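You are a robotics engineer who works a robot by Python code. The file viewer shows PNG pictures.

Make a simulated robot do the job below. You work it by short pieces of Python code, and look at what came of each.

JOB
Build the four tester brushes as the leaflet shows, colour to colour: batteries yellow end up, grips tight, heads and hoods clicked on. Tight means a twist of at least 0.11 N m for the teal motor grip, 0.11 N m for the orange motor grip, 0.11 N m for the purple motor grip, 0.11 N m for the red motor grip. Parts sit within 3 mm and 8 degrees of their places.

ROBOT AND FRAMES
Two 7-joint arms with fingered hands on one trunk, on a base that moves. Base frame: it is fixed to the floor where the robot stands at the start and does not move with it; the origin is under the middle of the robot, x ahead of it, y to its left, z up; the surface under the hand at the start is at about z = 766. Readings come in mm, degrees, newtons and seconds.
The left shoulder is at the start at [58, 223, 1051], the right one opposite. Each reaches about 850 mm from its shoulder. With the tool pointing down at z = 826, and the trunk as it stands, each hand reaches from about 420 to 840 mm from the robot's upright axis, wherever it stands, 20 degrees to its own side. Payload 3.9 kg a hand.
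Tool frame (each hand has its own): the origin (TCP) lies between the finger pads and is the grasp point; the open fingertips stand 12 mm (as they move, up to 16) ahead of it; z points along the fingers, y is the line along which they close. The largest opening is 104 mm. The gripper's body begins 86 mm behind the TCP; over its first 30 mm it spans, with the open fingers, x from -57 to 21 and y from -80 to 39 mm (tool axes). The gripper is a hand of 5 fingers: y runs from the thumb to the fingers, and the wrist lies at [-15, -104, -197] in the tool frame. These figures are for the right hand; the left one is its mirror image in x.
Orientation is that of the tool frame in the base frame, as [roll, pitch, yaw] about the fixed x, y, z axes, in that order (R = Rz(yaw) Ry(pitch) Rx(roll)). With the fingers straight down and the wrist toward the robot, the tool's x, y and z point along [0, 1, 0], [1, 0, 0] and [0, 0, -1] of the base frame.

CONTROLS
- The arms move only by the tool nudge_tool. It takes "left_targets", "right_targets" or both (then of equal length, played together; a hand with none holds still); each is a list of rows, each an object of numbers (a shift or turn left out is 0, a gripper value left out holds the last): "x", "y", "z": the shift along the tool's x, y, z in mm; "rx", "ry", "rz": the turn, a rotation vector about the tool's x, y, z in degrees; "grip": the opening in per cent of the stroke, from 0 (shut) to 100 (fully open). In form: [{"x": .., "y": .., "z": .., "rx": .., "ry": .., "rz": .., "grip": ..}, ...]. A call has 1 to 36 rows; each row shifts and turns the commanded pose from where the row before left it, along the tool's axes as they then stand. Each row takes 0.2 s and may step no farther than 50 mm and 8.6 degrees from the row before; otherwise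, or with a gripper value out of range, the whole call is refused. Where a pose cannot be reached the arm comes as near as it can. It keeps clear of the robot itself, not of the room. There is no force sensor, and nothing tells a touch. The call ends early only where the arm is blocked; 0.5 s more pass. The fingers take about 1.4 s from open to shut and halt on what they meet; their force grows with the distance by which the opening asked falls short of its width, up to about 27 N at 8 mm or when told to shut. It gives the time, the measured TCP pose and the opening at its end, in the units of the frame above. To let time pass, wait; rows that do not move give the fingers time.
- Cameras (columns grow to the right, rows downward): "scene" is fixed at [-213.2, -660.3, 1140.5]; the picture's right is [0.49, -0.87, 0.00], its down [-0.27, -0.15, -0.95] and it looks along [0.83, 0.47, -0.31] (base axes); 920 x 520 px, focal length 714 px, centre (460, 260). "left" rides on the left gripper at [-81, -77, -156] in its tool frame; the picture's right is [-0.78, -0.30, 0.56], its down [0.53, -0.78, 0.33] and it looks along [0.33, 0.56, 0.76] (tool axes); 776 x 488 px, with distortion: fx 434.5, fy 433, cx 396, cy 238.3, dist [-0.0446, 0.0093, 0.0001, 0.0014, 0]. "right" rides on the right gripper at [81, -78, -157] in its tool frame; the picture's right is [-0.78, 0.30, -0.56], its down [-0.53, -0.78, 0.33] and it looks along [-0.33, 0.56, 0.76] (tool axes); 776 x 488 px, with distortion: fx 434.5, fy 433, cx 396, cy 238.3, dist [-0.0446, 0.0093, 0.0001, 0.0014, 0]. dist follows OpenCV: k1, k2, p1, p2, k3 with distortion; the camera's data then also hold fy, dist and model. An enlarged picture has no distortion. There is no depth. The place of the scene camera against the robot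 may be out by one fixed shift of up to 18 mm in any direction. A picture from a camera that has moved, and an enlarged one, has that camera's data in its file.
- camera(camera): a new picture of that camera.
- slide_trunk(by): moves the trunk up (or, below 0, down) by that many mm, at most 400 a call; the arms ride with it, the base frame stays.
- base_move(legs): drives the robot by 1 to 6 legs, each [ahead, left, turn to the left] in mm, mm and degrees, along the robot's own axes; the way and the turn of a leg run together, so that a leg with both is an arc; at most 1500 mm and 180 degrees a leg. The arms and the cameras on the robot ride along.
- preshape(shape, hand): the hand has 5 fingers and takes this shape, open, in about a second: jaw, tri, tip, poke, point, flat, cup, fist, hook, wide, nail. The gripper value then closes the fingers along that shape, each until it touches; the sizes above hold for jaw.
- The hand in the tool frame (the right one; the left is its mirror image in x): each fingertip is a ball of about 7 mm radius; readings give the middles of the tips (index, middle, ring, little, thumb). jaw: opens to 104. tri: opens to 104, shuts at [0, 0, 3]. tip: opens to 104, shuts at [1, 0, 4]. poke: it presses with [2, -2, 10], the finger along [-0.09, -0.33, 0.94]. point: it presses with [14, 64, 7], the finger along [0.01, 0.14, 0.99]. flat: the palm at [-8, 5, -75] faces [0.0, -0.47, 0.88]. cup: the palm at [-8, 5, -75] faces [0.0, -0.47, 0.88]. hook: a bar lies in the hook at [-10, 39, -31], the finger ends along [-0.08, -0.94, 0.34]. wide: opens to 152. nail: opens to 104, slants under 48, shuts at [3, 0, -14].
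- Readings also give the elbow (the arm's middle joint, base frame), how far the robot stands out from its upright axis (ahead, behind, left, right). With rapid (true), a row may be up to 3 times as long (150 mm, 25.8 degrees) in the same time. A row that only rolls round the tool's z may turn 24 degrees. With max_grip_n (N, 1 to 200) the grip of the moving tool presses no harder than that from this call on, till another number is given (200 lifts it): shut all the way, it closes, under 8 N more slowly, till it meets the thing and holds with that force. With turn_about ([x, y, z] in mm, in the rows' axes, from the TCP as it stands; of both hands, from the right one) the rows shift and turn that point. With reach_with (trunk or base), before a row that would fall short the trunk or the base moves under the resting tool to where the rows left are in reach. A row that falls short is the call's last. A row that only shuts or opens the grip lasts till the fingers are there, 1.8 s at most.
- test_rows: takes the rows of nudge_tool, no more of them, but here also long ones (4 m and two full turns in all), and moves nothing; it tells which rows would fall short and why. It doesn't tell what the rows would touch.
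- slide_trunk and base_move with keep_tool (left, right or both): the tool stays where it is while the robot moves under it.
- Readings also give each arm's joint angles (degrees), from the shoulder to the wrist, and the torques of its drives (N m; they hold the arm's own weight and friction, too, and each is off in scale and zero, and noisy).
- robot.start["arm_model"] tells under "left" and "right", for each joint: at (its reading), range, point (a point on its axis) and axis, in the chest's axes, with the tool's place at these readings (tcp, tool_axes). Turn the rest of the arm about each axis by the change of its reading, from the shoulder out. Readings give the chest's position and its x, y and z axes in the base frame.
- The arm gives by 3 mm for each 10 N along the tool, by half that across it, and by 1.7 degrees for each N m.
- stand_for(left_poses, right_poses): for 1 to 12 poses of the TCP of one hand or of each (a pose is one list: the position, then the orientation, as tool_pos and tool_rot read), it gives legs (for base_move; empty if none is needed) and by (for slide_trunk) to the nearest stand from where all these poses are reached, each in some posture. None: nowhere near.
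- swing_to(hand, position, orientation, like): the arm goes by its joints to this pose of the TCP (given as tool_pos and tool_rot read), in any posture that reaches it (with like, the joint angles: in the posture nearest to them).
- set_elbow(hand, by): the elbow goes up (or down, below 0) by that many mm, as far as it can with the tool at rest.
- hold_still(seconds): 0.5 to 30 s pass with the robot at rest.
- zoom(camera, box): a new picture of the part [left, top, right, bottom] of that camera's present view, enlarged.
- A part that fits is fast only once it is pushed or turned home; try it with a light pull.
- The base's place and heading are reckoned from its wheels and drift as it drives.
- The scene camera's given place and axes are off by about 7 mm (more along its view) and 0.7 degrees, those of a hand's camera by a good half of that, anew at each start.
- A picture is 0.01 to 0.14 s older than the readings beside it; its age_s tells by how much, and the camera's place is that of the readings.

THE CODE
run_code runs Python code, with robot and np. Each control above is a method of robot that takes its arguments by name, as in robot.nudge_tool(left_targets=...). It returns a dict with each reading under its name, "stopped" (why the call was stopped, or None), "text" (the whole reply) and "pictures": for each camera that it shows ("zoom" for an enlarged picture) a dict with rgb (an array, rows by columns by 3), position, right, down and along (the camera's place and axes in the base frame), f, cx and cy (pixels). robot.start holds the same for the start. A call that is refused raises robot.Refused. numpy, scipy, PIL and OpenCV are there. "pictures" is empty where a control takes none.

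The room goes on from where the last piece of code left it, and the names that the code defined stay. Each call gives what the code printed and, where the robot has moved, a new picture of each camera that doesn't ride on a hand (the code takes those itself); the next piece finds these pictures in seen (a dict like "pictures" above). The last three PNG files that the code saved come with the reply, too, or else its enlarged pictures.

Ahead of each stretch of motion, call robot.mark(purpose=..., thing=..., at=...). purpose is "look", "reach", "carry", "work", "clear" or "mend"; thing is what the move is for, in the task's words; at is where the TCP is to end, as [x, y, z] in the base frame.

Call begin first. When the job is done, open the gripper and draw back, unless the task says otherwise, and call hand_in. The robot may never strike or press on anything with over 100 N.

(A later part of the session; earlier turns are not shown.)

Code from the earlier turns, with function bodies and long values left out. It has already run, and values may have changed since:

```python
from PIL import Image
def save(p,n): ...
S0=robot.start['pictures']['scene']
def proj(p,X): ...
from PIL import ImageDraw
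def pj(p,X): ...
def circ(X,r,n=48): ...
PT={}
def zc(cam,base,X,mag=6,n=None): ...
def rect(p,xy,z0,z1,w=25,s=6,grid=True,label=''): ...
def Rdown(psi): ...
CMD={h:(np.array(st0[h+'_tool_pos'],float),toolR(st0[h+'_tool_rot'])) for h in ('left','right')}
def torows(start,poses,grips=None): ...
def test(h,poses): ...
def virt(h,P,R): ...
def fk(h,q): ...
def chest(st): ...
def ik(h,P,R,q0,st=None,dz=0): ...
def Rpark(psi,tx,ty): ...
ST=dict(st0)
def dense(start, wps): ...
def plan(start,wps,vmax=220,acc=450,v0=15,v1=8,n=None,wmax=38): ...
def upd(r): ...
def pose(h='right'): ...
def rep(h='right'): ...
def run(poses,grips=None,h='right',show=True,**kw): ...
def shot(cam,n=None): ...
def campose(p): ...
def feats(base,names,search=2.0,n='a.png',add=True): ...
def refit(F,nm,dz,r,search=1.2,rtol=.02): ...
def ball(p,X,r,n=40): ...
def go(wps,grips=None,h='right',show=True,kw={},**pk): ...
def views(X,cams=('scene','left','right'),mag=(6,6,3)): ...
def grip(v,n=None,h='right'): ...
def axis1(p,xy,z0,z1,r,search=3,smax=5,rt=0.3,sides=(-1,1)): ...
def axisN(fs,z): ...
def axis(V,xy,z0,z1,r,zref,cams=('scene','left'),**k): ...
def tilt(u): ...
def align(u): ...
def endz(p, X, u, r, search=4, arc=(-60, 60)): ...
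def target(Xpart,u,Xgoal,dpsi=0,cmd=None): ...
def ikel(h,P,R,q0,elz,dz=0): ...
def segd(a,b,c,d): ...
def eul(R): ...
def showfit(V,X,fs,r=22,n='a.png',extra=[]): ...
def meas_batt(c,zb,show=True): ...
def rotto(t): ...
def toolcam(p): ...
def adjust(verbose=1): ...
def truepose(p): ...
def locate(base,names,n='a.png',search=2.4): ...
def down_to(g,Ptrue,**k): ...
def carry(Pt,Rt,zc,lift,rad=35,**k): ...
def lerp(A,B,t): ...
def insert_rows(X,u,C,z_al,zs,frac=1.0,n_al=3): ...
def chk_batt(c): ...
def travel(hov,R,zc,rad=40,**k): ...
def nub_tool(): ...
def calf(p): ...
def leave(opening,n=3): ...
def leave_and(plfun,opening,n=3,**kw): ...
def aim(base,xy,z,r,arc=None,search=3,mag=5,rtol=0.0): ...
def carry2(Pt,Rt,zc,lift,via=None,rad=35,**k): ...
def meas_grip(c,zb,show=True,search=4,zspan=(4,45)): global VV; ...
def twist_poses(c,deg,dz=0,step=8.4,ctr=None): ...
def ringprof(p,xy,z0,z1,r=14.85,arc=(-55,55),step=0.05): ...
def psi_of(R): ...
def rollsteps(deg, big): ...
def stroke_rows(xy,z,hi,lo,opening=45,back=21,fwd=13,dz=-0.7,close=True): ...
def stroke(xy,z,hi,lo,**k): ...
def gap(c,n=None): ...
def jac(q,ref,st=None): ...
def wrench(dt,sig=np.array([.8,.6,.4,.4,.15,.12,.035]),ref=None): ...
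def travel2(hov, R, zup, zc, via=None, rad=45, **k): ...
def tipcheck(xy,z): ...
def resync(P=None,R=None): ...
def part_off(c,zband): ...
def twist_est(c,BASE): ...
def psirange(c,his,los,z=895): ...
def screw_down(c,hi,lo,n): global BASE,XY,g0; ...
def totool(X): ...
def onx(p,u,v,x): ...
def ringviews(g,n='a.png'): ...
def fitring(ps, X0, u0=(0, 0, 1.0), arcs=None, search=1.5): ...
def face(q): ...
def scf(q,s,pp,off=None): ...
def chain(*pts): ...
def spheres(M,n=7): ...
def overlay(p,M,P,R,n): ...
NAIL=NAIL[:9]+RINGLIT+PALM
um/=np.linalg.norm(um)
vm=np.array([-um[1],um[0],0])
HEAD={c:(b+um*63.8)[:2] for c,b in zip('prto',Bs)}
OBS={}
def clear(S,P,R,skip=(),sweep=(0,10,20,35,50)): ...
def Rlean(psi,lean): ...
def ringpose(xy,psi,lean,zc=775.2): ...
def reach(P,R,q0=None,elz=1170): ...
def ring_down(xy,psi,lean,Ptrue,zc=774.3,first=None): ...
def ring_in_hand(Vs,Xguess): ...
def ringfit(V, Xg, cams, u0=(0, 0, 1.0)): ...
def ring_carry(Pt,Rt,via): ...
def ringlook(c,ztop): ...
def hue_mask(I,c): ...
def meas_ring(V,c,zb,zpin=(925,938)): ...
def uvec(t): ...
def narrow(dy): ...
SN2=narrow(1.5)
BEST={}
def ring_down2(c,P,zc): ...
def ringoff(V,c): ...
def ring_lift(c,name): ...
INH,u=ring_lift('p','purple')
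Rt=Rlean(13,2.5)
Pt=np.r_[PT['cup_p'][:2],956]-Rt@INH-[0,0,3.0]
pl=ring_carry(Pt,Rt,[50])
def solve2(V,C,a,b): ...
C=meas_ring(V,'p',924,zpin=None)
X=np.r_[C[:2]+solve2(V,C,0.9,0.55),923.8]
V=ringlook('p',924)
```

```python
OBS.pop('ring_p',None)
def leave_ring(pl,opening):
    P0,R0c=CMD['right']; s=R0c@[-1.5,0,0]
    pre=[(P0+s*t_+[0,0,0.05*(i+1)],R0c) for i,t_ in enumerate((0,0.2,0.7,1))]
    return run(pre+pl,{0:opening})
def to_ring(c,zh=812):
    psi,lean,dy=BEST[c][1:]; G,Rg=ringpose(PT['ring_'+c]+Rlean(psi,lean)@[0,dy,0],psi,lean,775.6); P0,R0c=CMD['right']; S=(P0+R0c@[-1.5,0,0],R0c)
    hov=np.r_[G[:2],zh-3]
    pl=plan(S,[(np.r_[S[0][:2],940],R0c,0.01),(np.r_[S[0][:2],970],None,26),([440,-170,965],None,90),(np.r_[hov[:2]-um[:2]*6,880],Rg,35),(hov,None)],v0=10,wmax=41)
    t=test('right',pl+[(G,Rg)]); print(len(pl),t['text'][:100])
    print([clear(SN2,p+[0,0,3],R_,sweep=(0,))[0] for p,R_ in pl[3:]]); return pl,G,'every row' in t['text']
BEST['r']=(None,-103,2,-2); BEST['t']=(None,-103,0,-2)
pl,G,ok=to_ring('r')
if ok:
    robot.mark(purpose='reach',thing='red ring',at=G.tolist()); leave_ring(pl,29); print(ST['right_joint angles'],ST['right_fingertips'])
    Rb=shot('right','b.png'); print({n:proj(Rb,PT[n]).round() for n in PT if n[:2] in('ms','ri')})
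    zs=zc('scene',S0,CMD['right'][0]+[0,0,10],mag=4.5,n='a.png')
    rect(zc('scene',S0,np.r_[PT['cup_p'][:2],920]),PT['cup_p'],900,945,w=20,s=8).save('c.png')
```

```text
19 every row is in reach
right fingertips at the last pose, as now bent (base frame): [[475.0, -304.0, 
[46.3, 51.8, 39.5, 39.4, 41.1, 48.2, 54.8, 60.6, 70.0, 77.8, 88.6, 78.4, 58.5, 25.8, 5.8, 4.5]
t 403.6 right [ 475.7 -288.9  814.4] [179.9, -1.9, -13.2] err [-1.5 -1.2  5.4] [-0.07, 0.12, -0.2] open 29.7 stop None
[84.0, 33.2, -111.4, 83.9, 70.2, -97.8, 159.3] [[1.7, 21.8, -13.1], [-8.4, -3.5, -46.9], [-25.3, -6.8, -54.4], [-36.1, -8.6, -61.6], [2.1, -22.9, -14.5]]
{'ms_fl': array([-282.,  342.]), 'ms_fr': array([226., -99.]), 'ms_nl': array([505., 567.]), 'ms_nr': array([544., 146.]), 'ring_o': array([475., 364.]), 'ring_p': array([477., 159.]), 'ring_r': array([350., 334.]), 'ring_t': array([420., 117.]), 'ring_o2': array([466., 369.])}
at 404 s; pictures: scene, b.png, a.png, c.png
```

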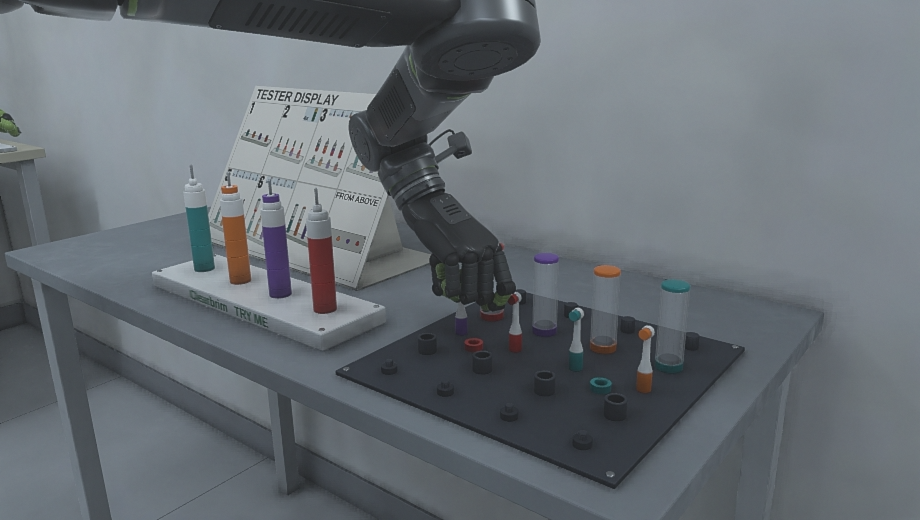

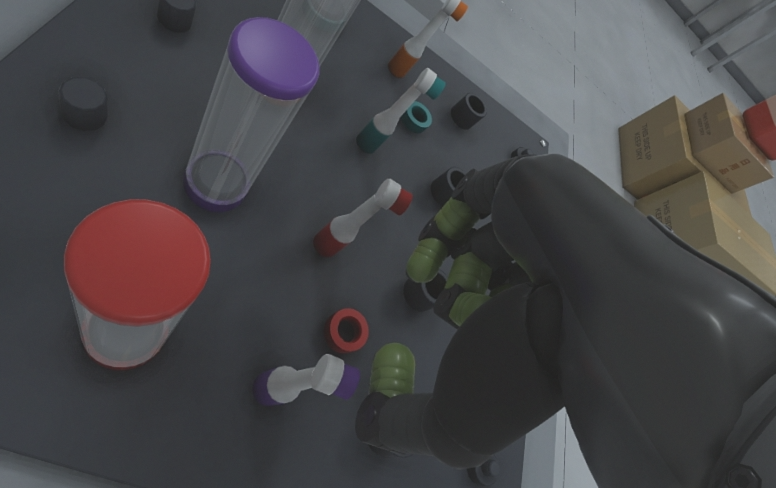

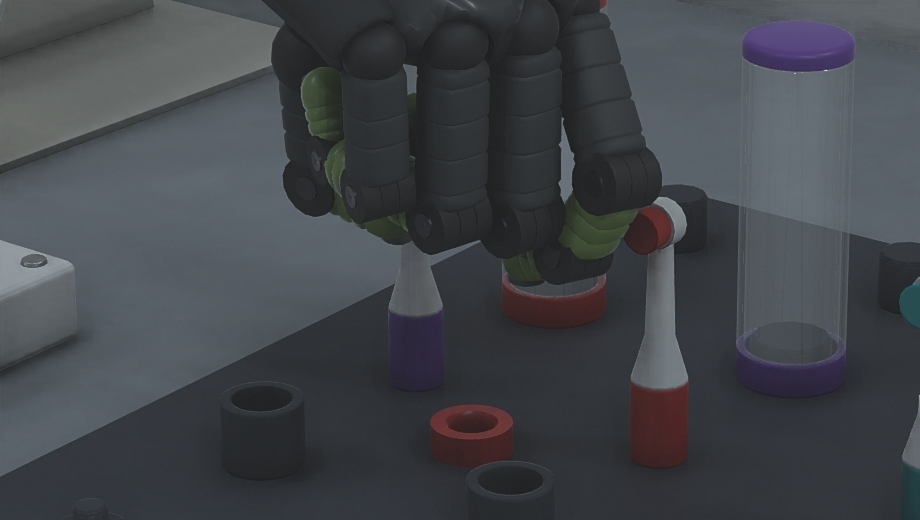

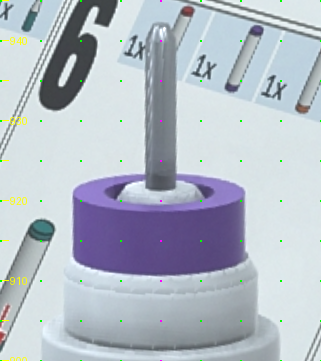

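```python
P,R=locate(Rb,['ring_r','ms_nr','ring_t'],n='a.png')
Rf=calf(Rb); zr=calf(zc('right',Rb,P+[15,0,5],mag=1.7))
def drawheads(n,p):
    im=Image.open(n); d_=ImageDraw.Draw(im)
    for c,x in HEAD.items():
        for cv in (circ(np.r_[x,787],7.5),circ(np.r_[x,766],7.5)): d_.line([tuple(a_) for a_ in pj(p,cv)],fill=(0,255,255))
        a_=np.linspace(0,2*np.pi,25); cv=np.r_[x,831]-um*8+5.5*(np.cos(a_)[:,None]*vm+np.sin(a_)[:,None]*[0,0,1]); d_.line([tuple(a_) for a_ in pj(p,cv)],fill=(0,255,255))
    im.save(n)
overlay(zr,NAIL[:6],P,R,'b.png'); drawheads('b.png',zr); overlay(zs,NAIL,P,R,'c.png'); drawheads('c.png',zs)
```

```text
cost 32.3 {'scene': [0.5, 7.9, 22.57, -0.34, 0.04, 0.81], 'left': [2.19, 0.28, -10.04, 0.02, -0.21, 0.52], 'right': [-0.37, -1.61, 1.33, -0.34, 0.02, -0.03]}
bad []
true [ 476.1 -288.5  812.5] cmd [ 477.2 -287.7  809. ] err [-1.06, -0.86, 3.48] [-0.18, 0.16, -0.15]
at 404 s; pictures: a.png, b.png, c.png
```

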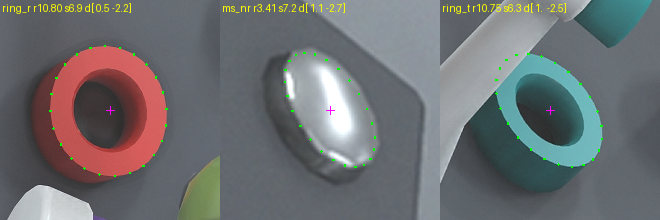

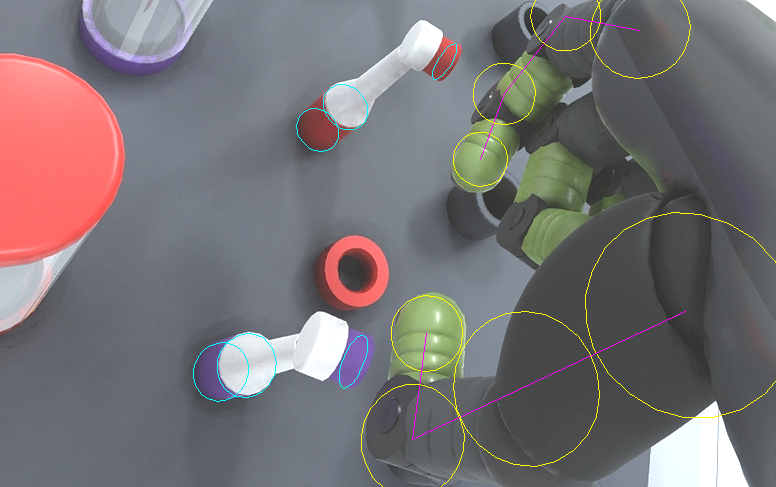

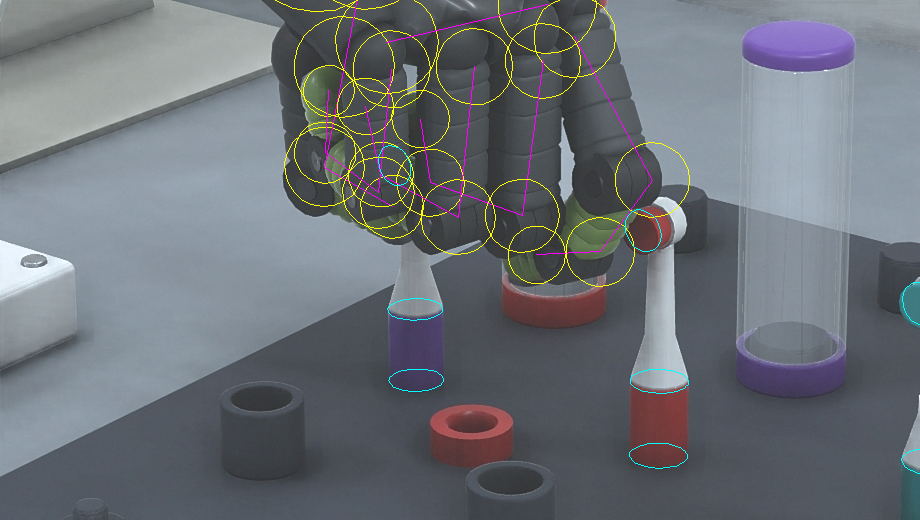

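```python
ring_down2('r',P,775.2)
V=ringviews(PT['ring_r']); ringoff(V,'r'); save(shot('right'),'b.png')
```

```text
t 405.2 right [ 477.8 -289.1  760.3] [179.9, -1.8, -13.2] err [-0.3 -1.5  3.2] [-0.05, 0.22, -0.2] open 29.7 stop None
[[1.7, 21.8, -13.1], [-8.4, -3.5, -46.9], [-25.3, -6.8, -54.4], [-36.1, -8.6, -61.6], [2.1, -22.9, -14.5]] [15.75, 1.34, 5.11, -0.28, -0.4, -0.7, 0.02]
ring in tool (plane at its top) [  1.6   2.5 -12.8] tcp z 760.9 760.3
at 405 s; pictures: scene, a.png, b.png
```

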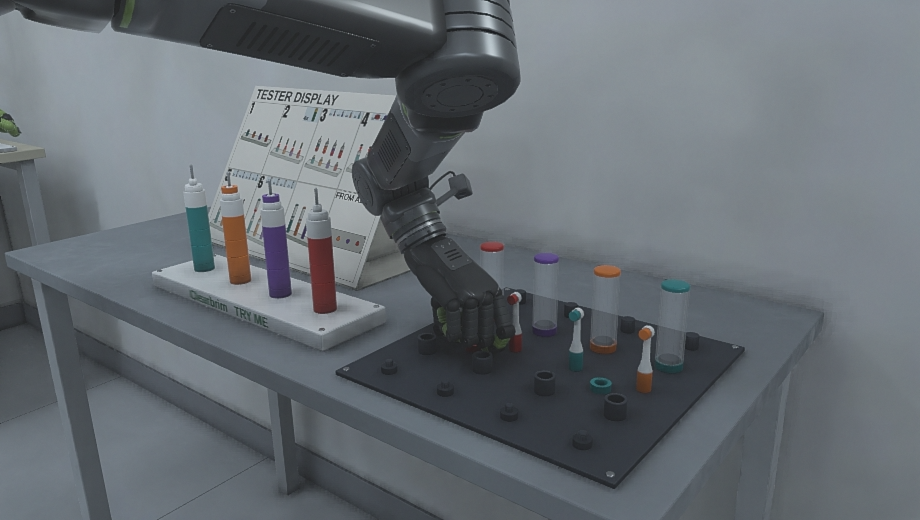

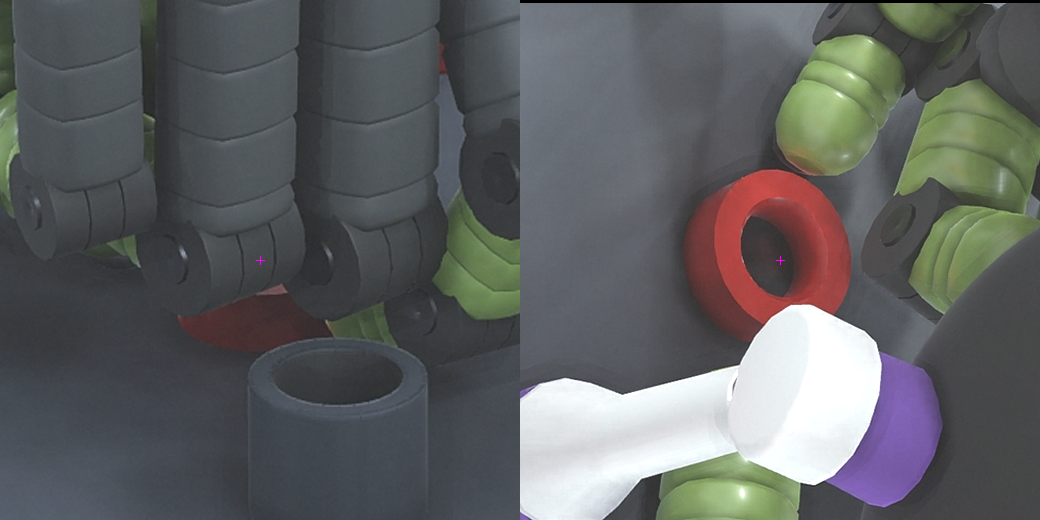

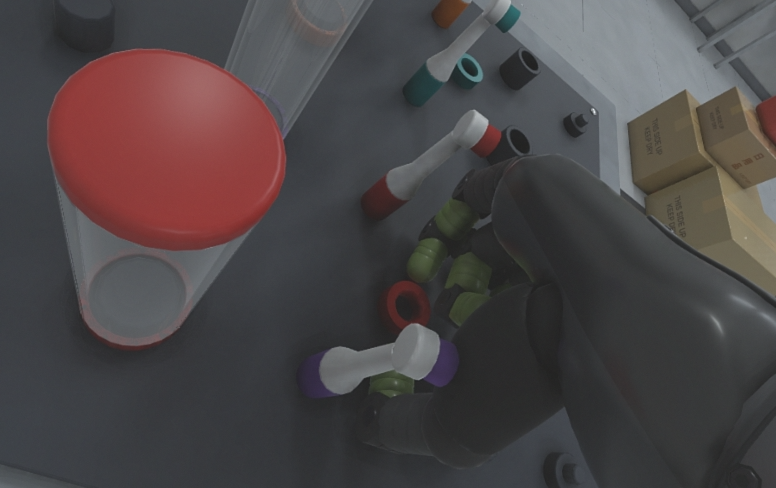

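```python
INH,u=ring_lift('r','red')
```

```text
t 407.3 right [ 478.3 -290.5  778.1] [179.9, -1.9, -13.2] err [ 0.2 -2.9  3. ] [-0.07, 0.12, -0.2] open 13.6 stop None
[[2.8, 14.0, -13.2], [-8.0, -2.9, -55.4], [-25.3, -6.1, -63.7], [-35.8, -7.0, -67.6], [2.6, -16.8, -15.8]]
in hand [  1.5  -0.9 -11.5] [6.7, -4.92] 3.5
at 407 s; pictures: scene, a.png
```

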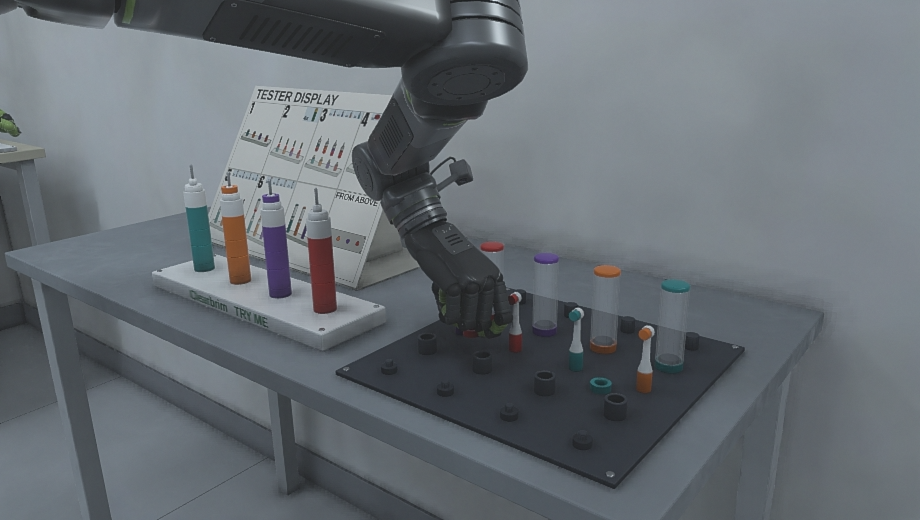

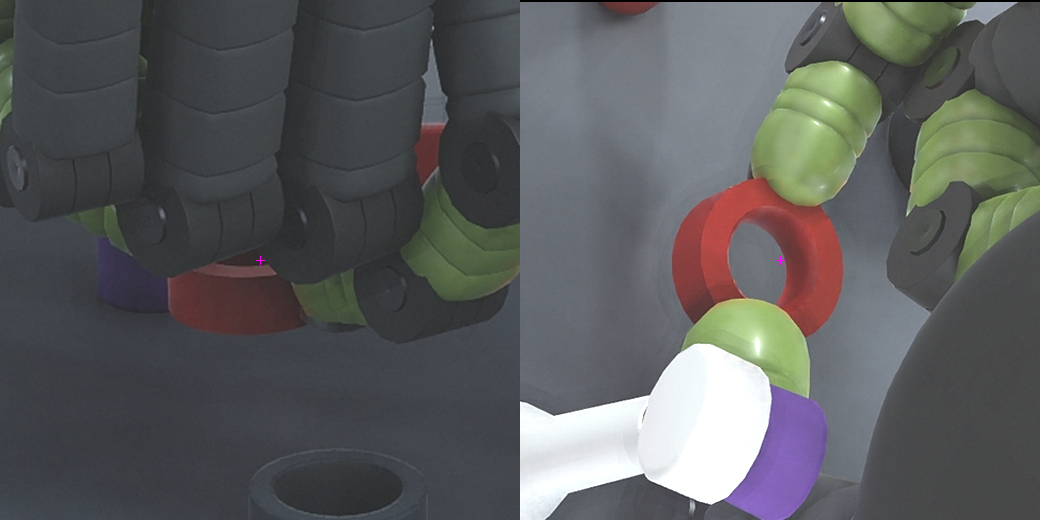

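```python
def ring_carry2(Pt,Rt):
    P0,R0c=CMD['right']
    pl=plan(CMD['right'],[(P0-um*9+[0,0,25],R0c,15),(P0-um*12+[0,0,68],R0c,10),(np.r_[(P0-um*14)[:2],958],None,75),(np.r_[Pt[:2],958],Rt,17),(Pt,None)],vmax=190,acc=300,v0=20,wmax=41); t=test('right',pl)
    if 'every row' not in t['text']: print(t['text']); raise Exception('reach')
    print('room',[clear(SN2,p+[0,0,3],R_,skip=['ring_t','ring_r'],sweep=(0,))[0] for p,R_ in pl]); return pl
OBS.pop('ring_r',None)
Rt=Rlean(-20,3); Pt=np.r_[PT['cup_r'][:2],956]-Rt@INH-[0,0,3.0]
pl=ring_carry2(Pt,Rt); run(pl); print(ST['right_fingertips'])
V=ringlook('r',956.5); C=meas_ring(V,'r',948)
```

```text
room [5.9, 11.9, 19.8, 43.1, 65.5, 90.1, 111.6, 112.0, 94.2, 76.1, 60.8, 47.6, 34.1, 29.3, 22.7, 18.2]
t 411.2 right [459.8 -88.5 943.6] [-180.0, -2.9, 69.6] err [ 0.  -1.7  2.2] [-0.09, 0.03, -0.4] open 13.6 stop None
[[2.8, 14.0, -13.2], [-7.4, -2.8, -56.8], [-25.0, -5.2, -63.8], [-36.8, -6.5, -68.7], [2.6, -16.8, -15.8]]
   scene extent -5.75 7.42 z at ends [[947.5, 946.5], [948.0, 947.7]] e [0.65, -0.76, 0.0]
   left extent -10.17 4.92 z at ends [[955.1, 946.6], [945.8, 944.8]] e [-0.9, -0.44, 0.0]
at 411 s; pictures: scene, a.png, b.png
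```

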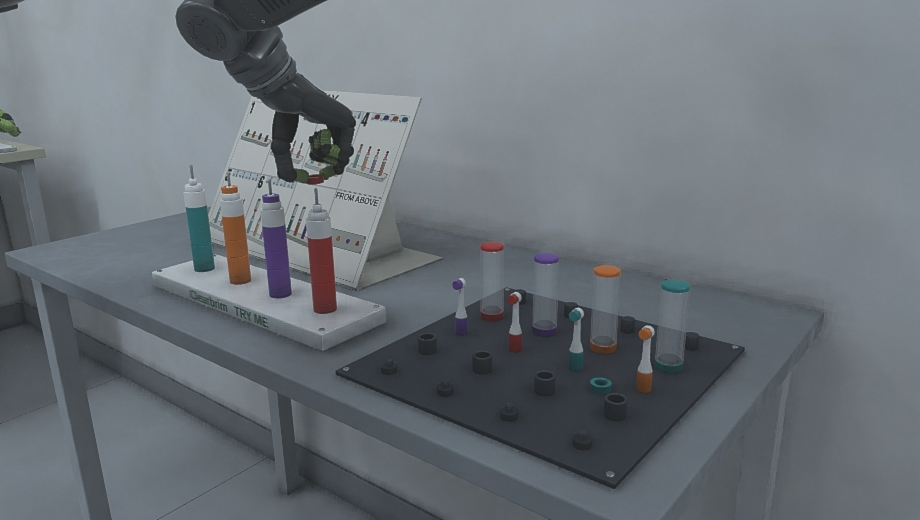

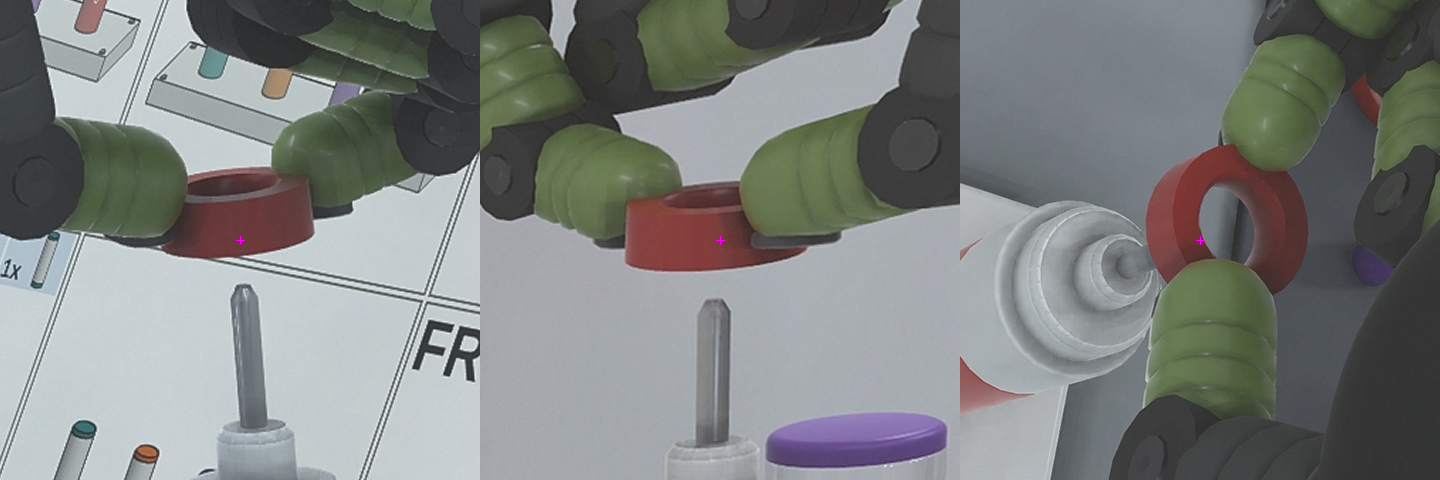

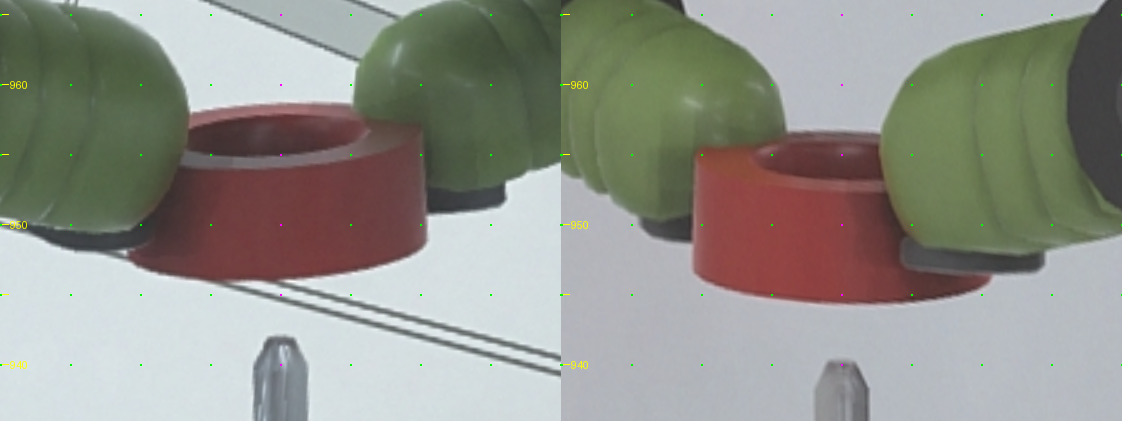

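```python
X=np.r_[C[:2]+solve2(V,C,-0.25,0.1),948.4]
run(insert_rows(X,uvec(solve2(V,C,-2,1.2)),C,944,[938,931,926,923,920.5,917.5,914.5,913,912.3],n_al=2))
print(ST['right_fingertips'],ST['right_joint torques']); V=ringlook('r',924)
```

```text
t 413.6 right [460.3 -87.4 909.2] [-178.0, -3.5, 69.6] err [ 0.6 -0.5  3.9] [0.11, -0.15, -0.29] open 13.6 stop None
[[2.8, 14.0, -13.2], [-7.4, -2.8, -56.8], [-25.0, -5.2, -63.8], [-36.8, -6.5, -68.7], [2.6, -16.8, -15.8]] [12.73, 0.29, 5.71, -0.2, -0.41, -0.26, -0.01]
at 414 s; pictures: scene, a.png
```

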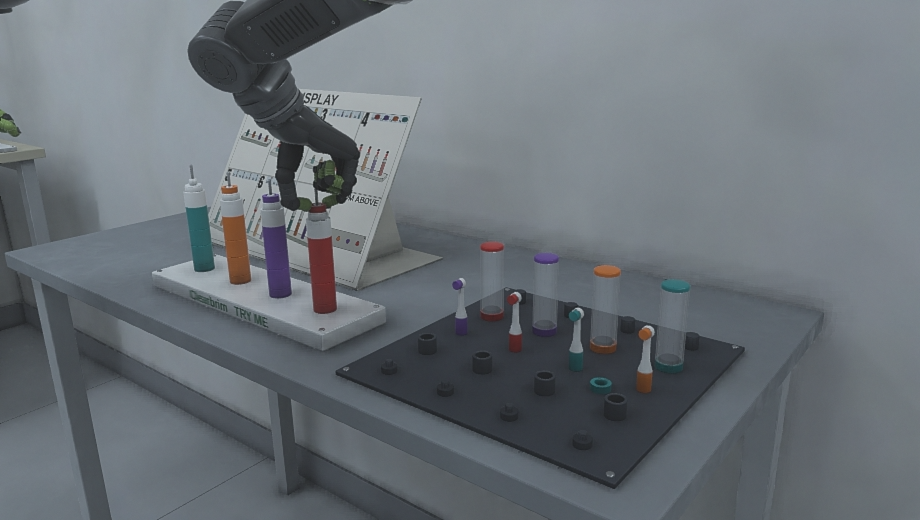

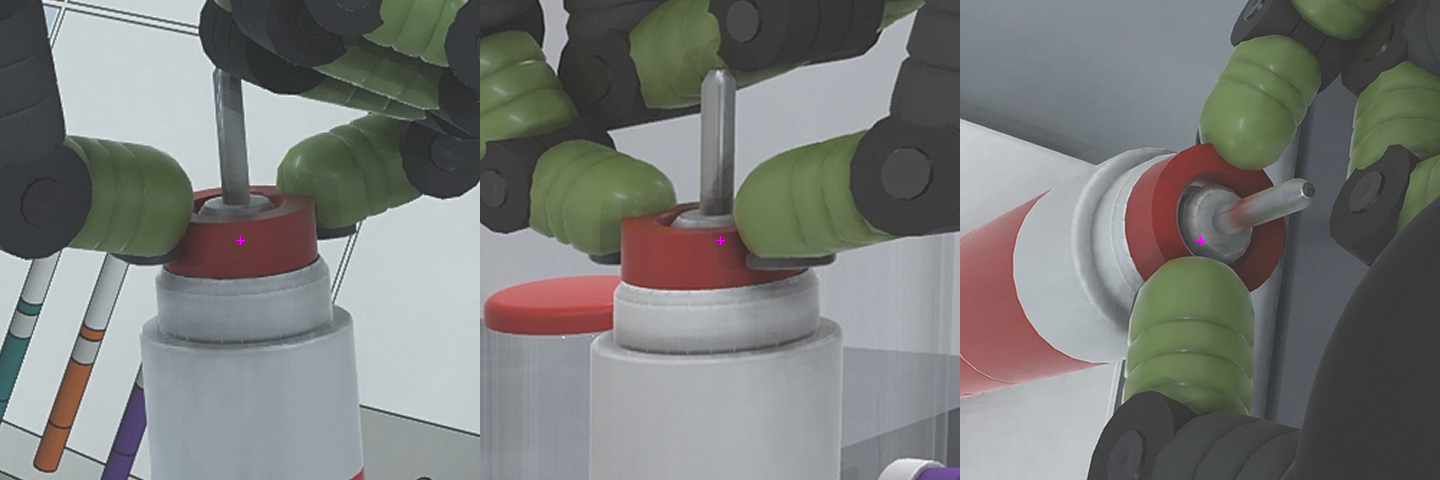

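```python
BEST['t']=(None,-103,0.5,-2.6)
def to_ring(c,zh=815):
    psi,lean,dy=BEST[c][1:]; G,Rg=ringpose(PT['ring_'+c]+Rlean(psi,lean)@[0,dy,0],psi,lean,775.6); P0,R0c=CMD['right']; S=(P0+R0c@[-1.5,0,0],R0c)
    hov=np.r_[G[:2]-um[:2]*1.0,zh-3]
    pl=plan(S,[(np.r_[S[0][:2],940],R0c,0.01),(np.r_[S[0][:2],968],None,26),(np.r_[hov[:2]-um[:2]*6,885],Rg,40),(hov,None)],v0=10,wmax=41)
    t=test('right',pl+[(G,Rg)]); print(len(pl),t['text'][:100])
    print([clear(SN2,p+[0,0,3],R_,sweep=(0,))[0] for p,R_ in pl[3:]]); return pl,G,'every row' in t['text']
pl,G,ok=to_ring('t')
if ok:
    robot.mark(purpose='reach',thing='teal ring',at=G.tolist()); leave_ring(pl,29); print(ST['right_joint angles'],ST['right_fingertips'])
    Rb=shot('right','b.png'); print({n:proj(Rb,PT[n]).round() for n in PT if n[:2] in('ms','ri')})
    rect(zc('scene',S0,np.r_[PT['cup_r'][:2],920]),PT['cup_r'],900,945,w=20,s=8).save('c.png')
```

```text
15 every row is in reach
right fingertips at the last pose, as now bent (base frame): [[448.0, -466.0, 
[49.5, 67.9, 90.3, 107.9, 97.7, 90.7, 82.4, 73.6, 60.6, 28.8, 7.3, 4.7]
t 418.6 right [ 447.2 -452.4  813.2] [-180.0, -0.5, -13.2] err [-1.7 -2.1  1.2] [0.0, -0.0, -0.2] open 30.0 stop None
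[85.7, 53.0, -115.4, 85.4, 64.0, -88.5, 144.0] [[2.0, 23.0, -13.8], [-8.0, -3.7, -46.7], [-24.2, -7.0, -55.7], [-35.8, -7.7, -62.0], [1.6, -22.7, -14.8]]
{'ms_fl': array([-460453.,  313352.]), 'ms_fr': array([60., 20.]), 'ms_nl': array([ 439., 1185.]), 'ms_nr': array([524., 303.]), 'ring_o': array([403., 745.]), 'ring_p': array([427., 371.]), 'ring_r': array([190., 803.]), 'ring_t': array([345., 329.]), 'ring_o2': array([389., 762.])}
at 419 s; pictures: scene, b.png, c.png
```

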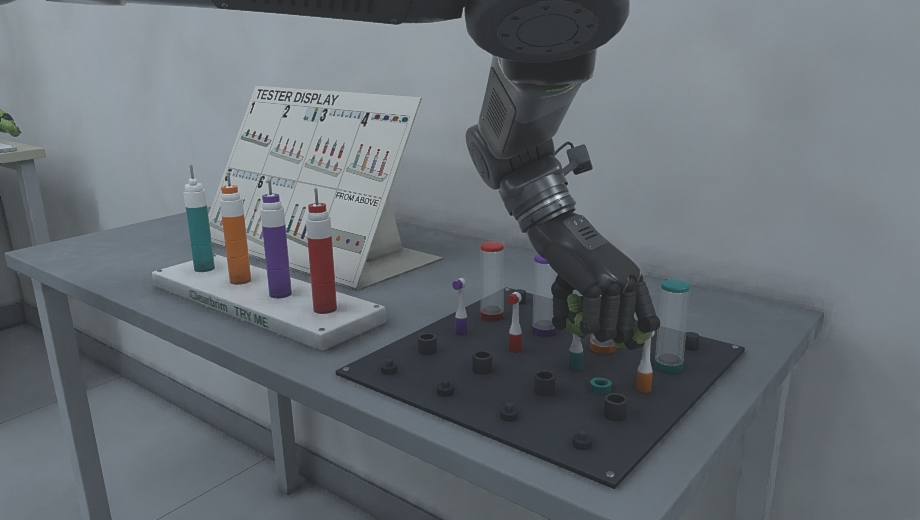

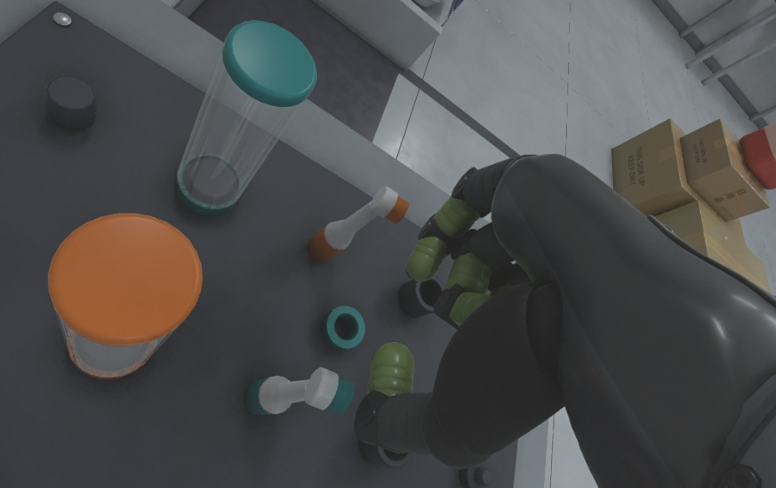

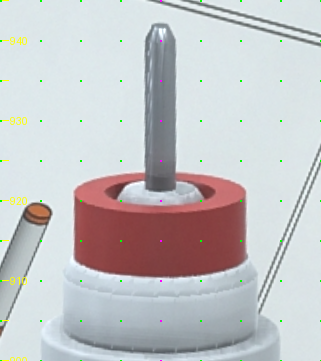

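```python
P,R=locate(Rb,['ring_t','ms_fr'],n='b.png',search=3.2)
P[2]=0.7*P[2]+0.3*pose()[0][2]
ring_down2('t',P,775.4)
V=ringviews(PT['ring_t']); ringoff(V,'t'); save(shot('right'),'c.png')
```

```text
cost 33.2 {'scene': [0.31, 7.94, 22.19, -0.33, 0.06, 0.8], 'left': [2.15, 0.28, -10.12, 0.02, -0.2, 0.52], 'right': [-0.41, -1.58, 1.19, -0.36, 0.02, -0.02]}
bad [('right', 'tip', np.float64(0.7))]
true [ 448.  -451.4  813.1] cmd [ 448.9 -450.3  812. ] err [-0.83, -1.07, 1.06] [-0.03, 0.09, -0.15]
t 420.3 right [ 449.5 -451.5  763.3] [-180.0, -0.6, -13.2] err [-0.9 -1.2  3.5] [-0.02, -0.1, -0.2] open 30.0 stop None
[[2.0, 23.0, -13.8], [-8.0, -3.7, -46.7], [-24.2, -7.0, -55.7], [-35.8, -7.7, -62.0], [1.6, -22.7, -14.8]] [13.07, 1.74, 5.42, -0.85, -0.47, -0.57, 0.03]
ring in tool (plane at its top) [  1.4   2.2 -10.7] tcp z 763.0 763.3
at 420 s; pictures: scene, b.png, a.png, c.png
```

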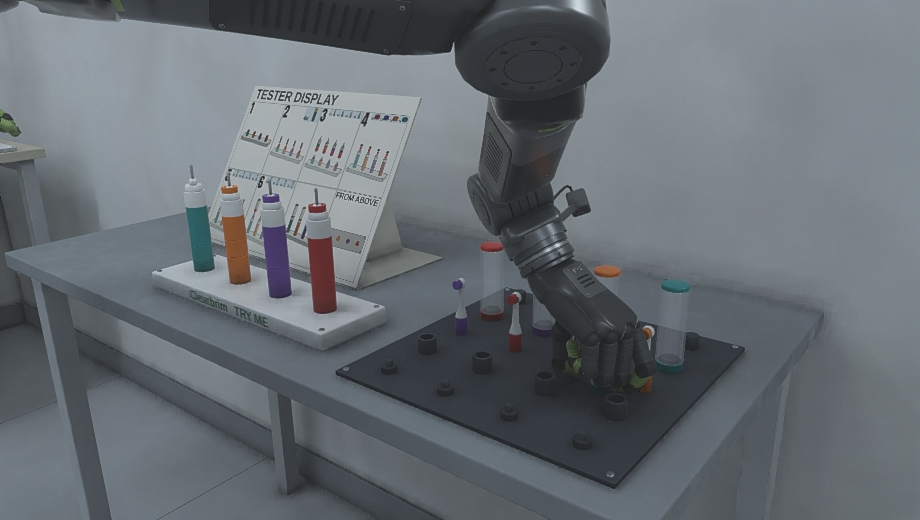

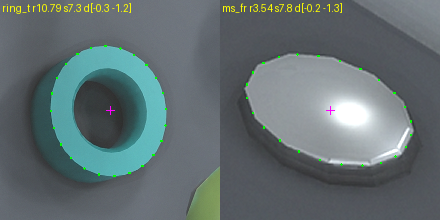

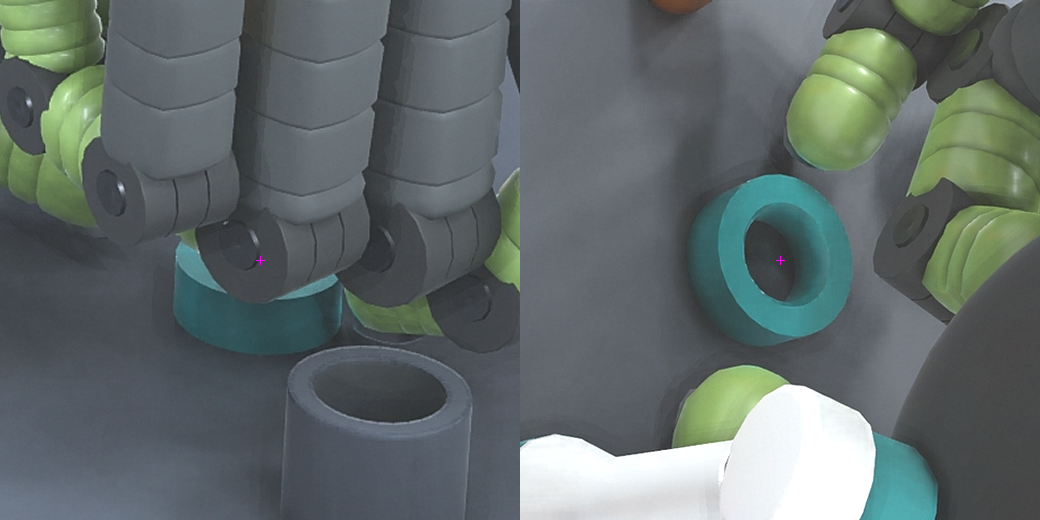

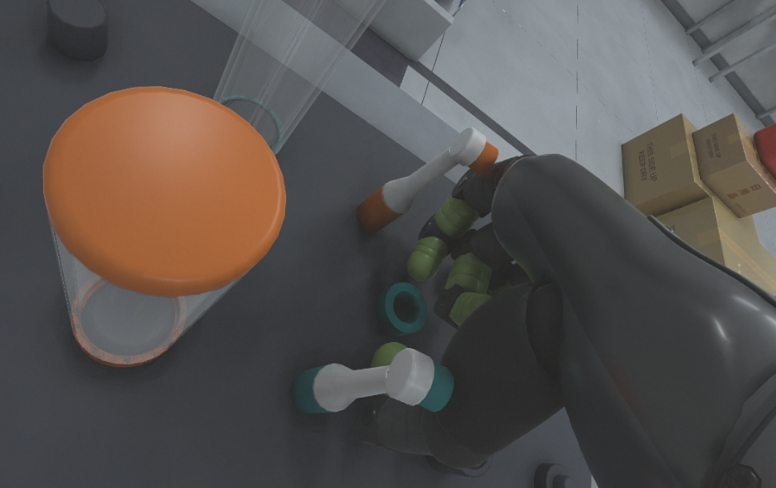

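```python
P0,R0c=CMD['right']; run([(P0-[0,0,1.5],R0c),(P0-[0,0,2.6],R0c)]); V=ringviews(PT['ring_t'],'b.png'); ringoff(V,'t')
if pose()[0][2]<762: INH,u=ring_lift('t','teal')
```

```text
t 421.7 right [ 450.2 -452.6  759.9] [-180.0, -0.6, -13.2] err [-0.2 -2.3  2.7] [-0.02, -0.1, -0.2] open 30.1 stop None
ring in tool (plane at its top) [  1.1   2.5 -14.2] tcp z 759.5 759.9
t 423.5 right [ 448.3 -452.7  777.6] [-180.0, -0.6, -13.2] err [-2.1 -2.4  2.4] [-0.02, -0.1, -0.2] open 15.9 stop None
[[4.0, 15.0, -13.7], [-8.1, -2.9, -55.5], [-25.2, -7.3, -62.8], [-35.6, -7.4, -67.9], [3.1, -16.9, -14.2]]
in hand [  1.    1.  -11.5] [-1.13, -0.72] 3.1
at 424 s; pictures: scene, b.png, a.png
```

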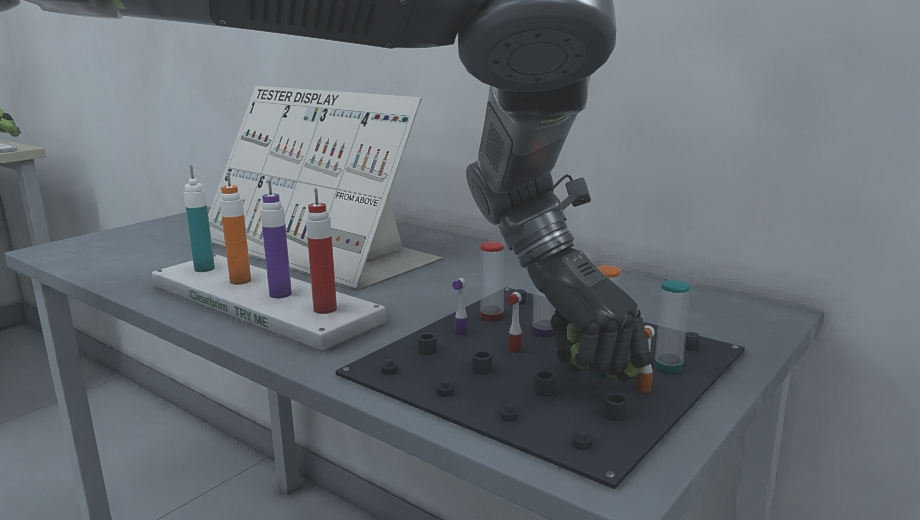

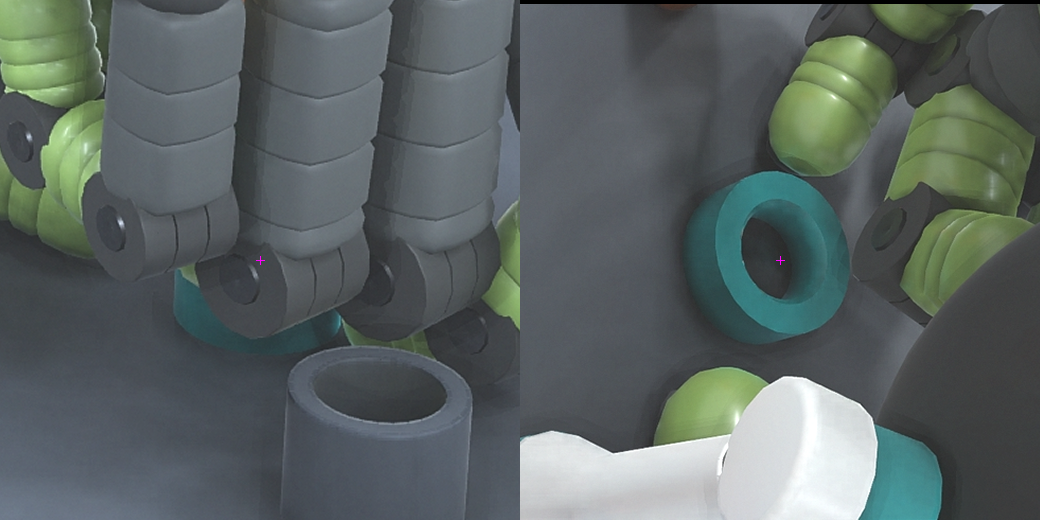

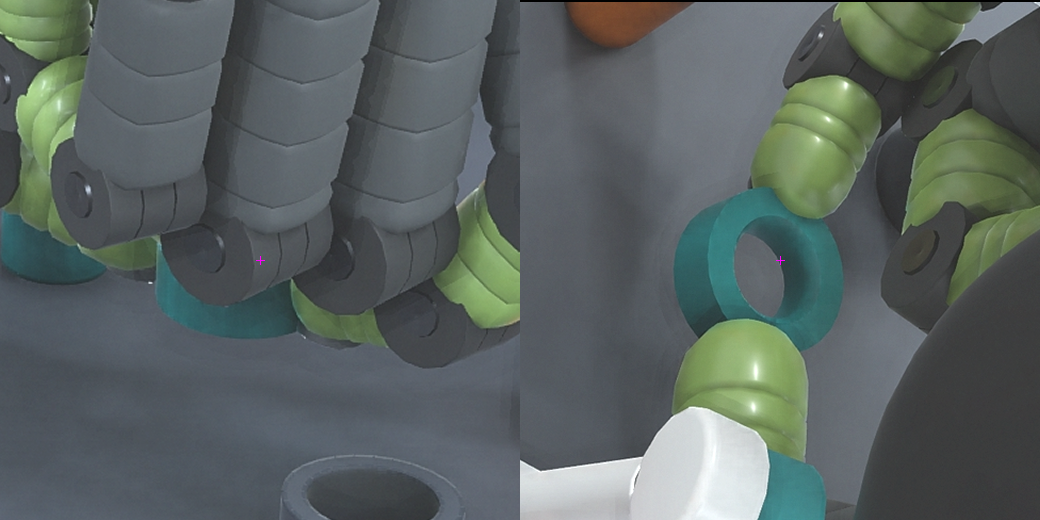

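```python
OBS.pop('ring_t',None)
Rt=Rlean(5,3); Pt=np.r_[PT['cup_t'][:2],956]-Rt@INH-[0,0,3.0]
pl=ring_carry2(Pt,Rt); run(pl); print(ST['right_fingertips'])
V=ringlook('t',956.5); C=meas_ring(V,'t',948)
```

```text
room [5.7, 11.5, 23.7, 55.1, 89.6, 120.7, 130.8, 130.5, 130.5, 129.2, 112.2, 81.1, 53.8, 33.4, 25.9, 45.3, 27.9, 33.8, 38.7, 29.4, 45.9, 32.1, 22.8, 17.7]
t 429.4 right [502.2 178.7 942.7] [180.0, -2.7, 94.8] err [ 0.3 -0.7  1.2] [-0.3, -0.03, -0.2] open 15.9 stop None
[[3.4, 15.2, -13.7], [-7.9, -3.6, -57.4], [-24.7, -6.7, -63.7], [-37.5, -6.7, -68.7], [3.1, -16.9, -14.2]]
   scene extent -6.08 6.67 z at ends [[948.2, 947.5], [953.8, 947.5]] e [0.77, -0.64, 0.0]
   left extent -9.58 5.67 z at ends [[953.8, 946.3], [946.2, 944.9]] e [-0.69, -0.72, 0.0]
at 429 s; pictures: scene, a.png, b.png
```

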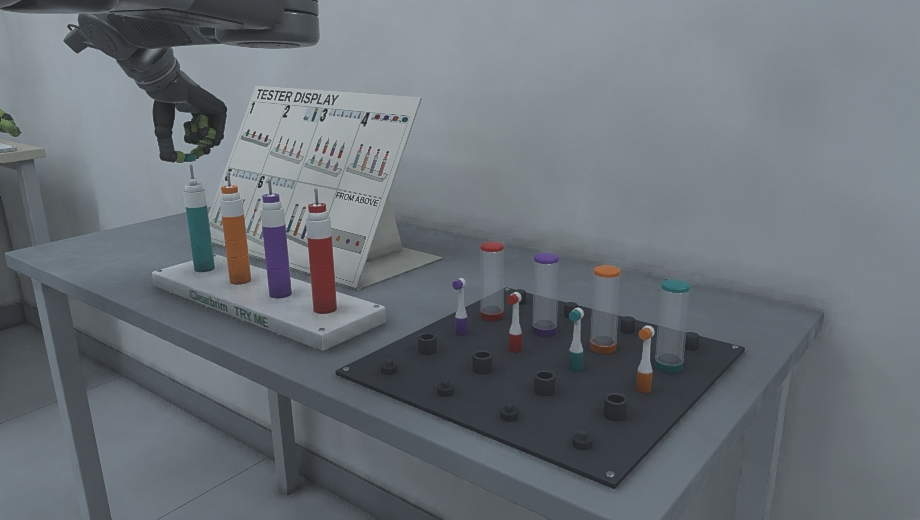

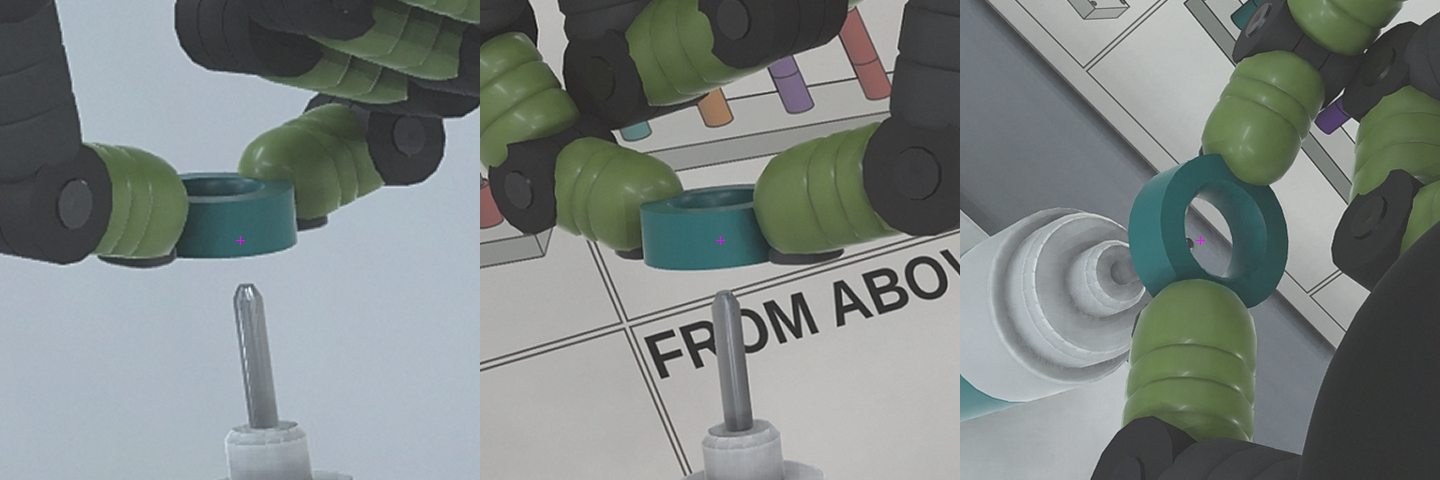

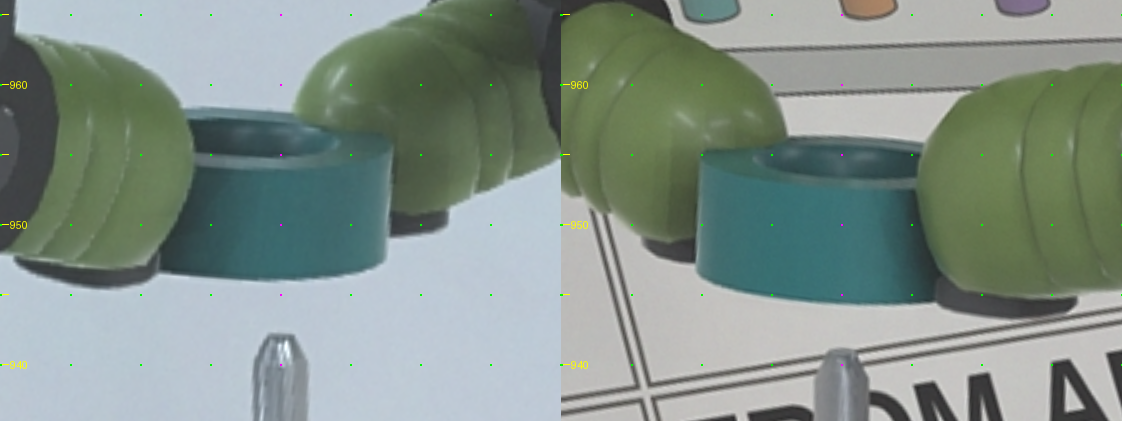

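```python
X=np.r_[C[:2]+solve2(V,C,-3.1,0.5),947.8]
run(insert_rows(X,uvec(solve2(V,C,1,1)),C,944.5,[940,934,928,925,924]))
print(ST['right_fingertips']); V=ringlook('t',934); C=meas_ring(V,'t',924,zpin=None)
```

```text
t 431.3 right [505.8 178.3 918.5] [180.0, -1.5, 94.8] err [1.4 0.8 0.8] [-0.04, -0.05, -0.2] open 16.6 stop None
[[2.6, 14.3, -13.9], [-7.9, -3.6, -57.4], [-25.5, -4.4, -64.4], [-37.5, -6.7, -68.7], [2.0, -17.0, -15.0]]
   scene extent -2.25 10.17 z at ends [[926.6, 925.7], [933.4, 928.8]] e [0.77, -0.64, 0.0]
   left extent -10.08 4.67 z at ends [[934.2, 926.2], [925.8, 924.2]] e [-0.69, -0.72, 0.0]
at 431 s; pictures: scene, a.png, b.png
```

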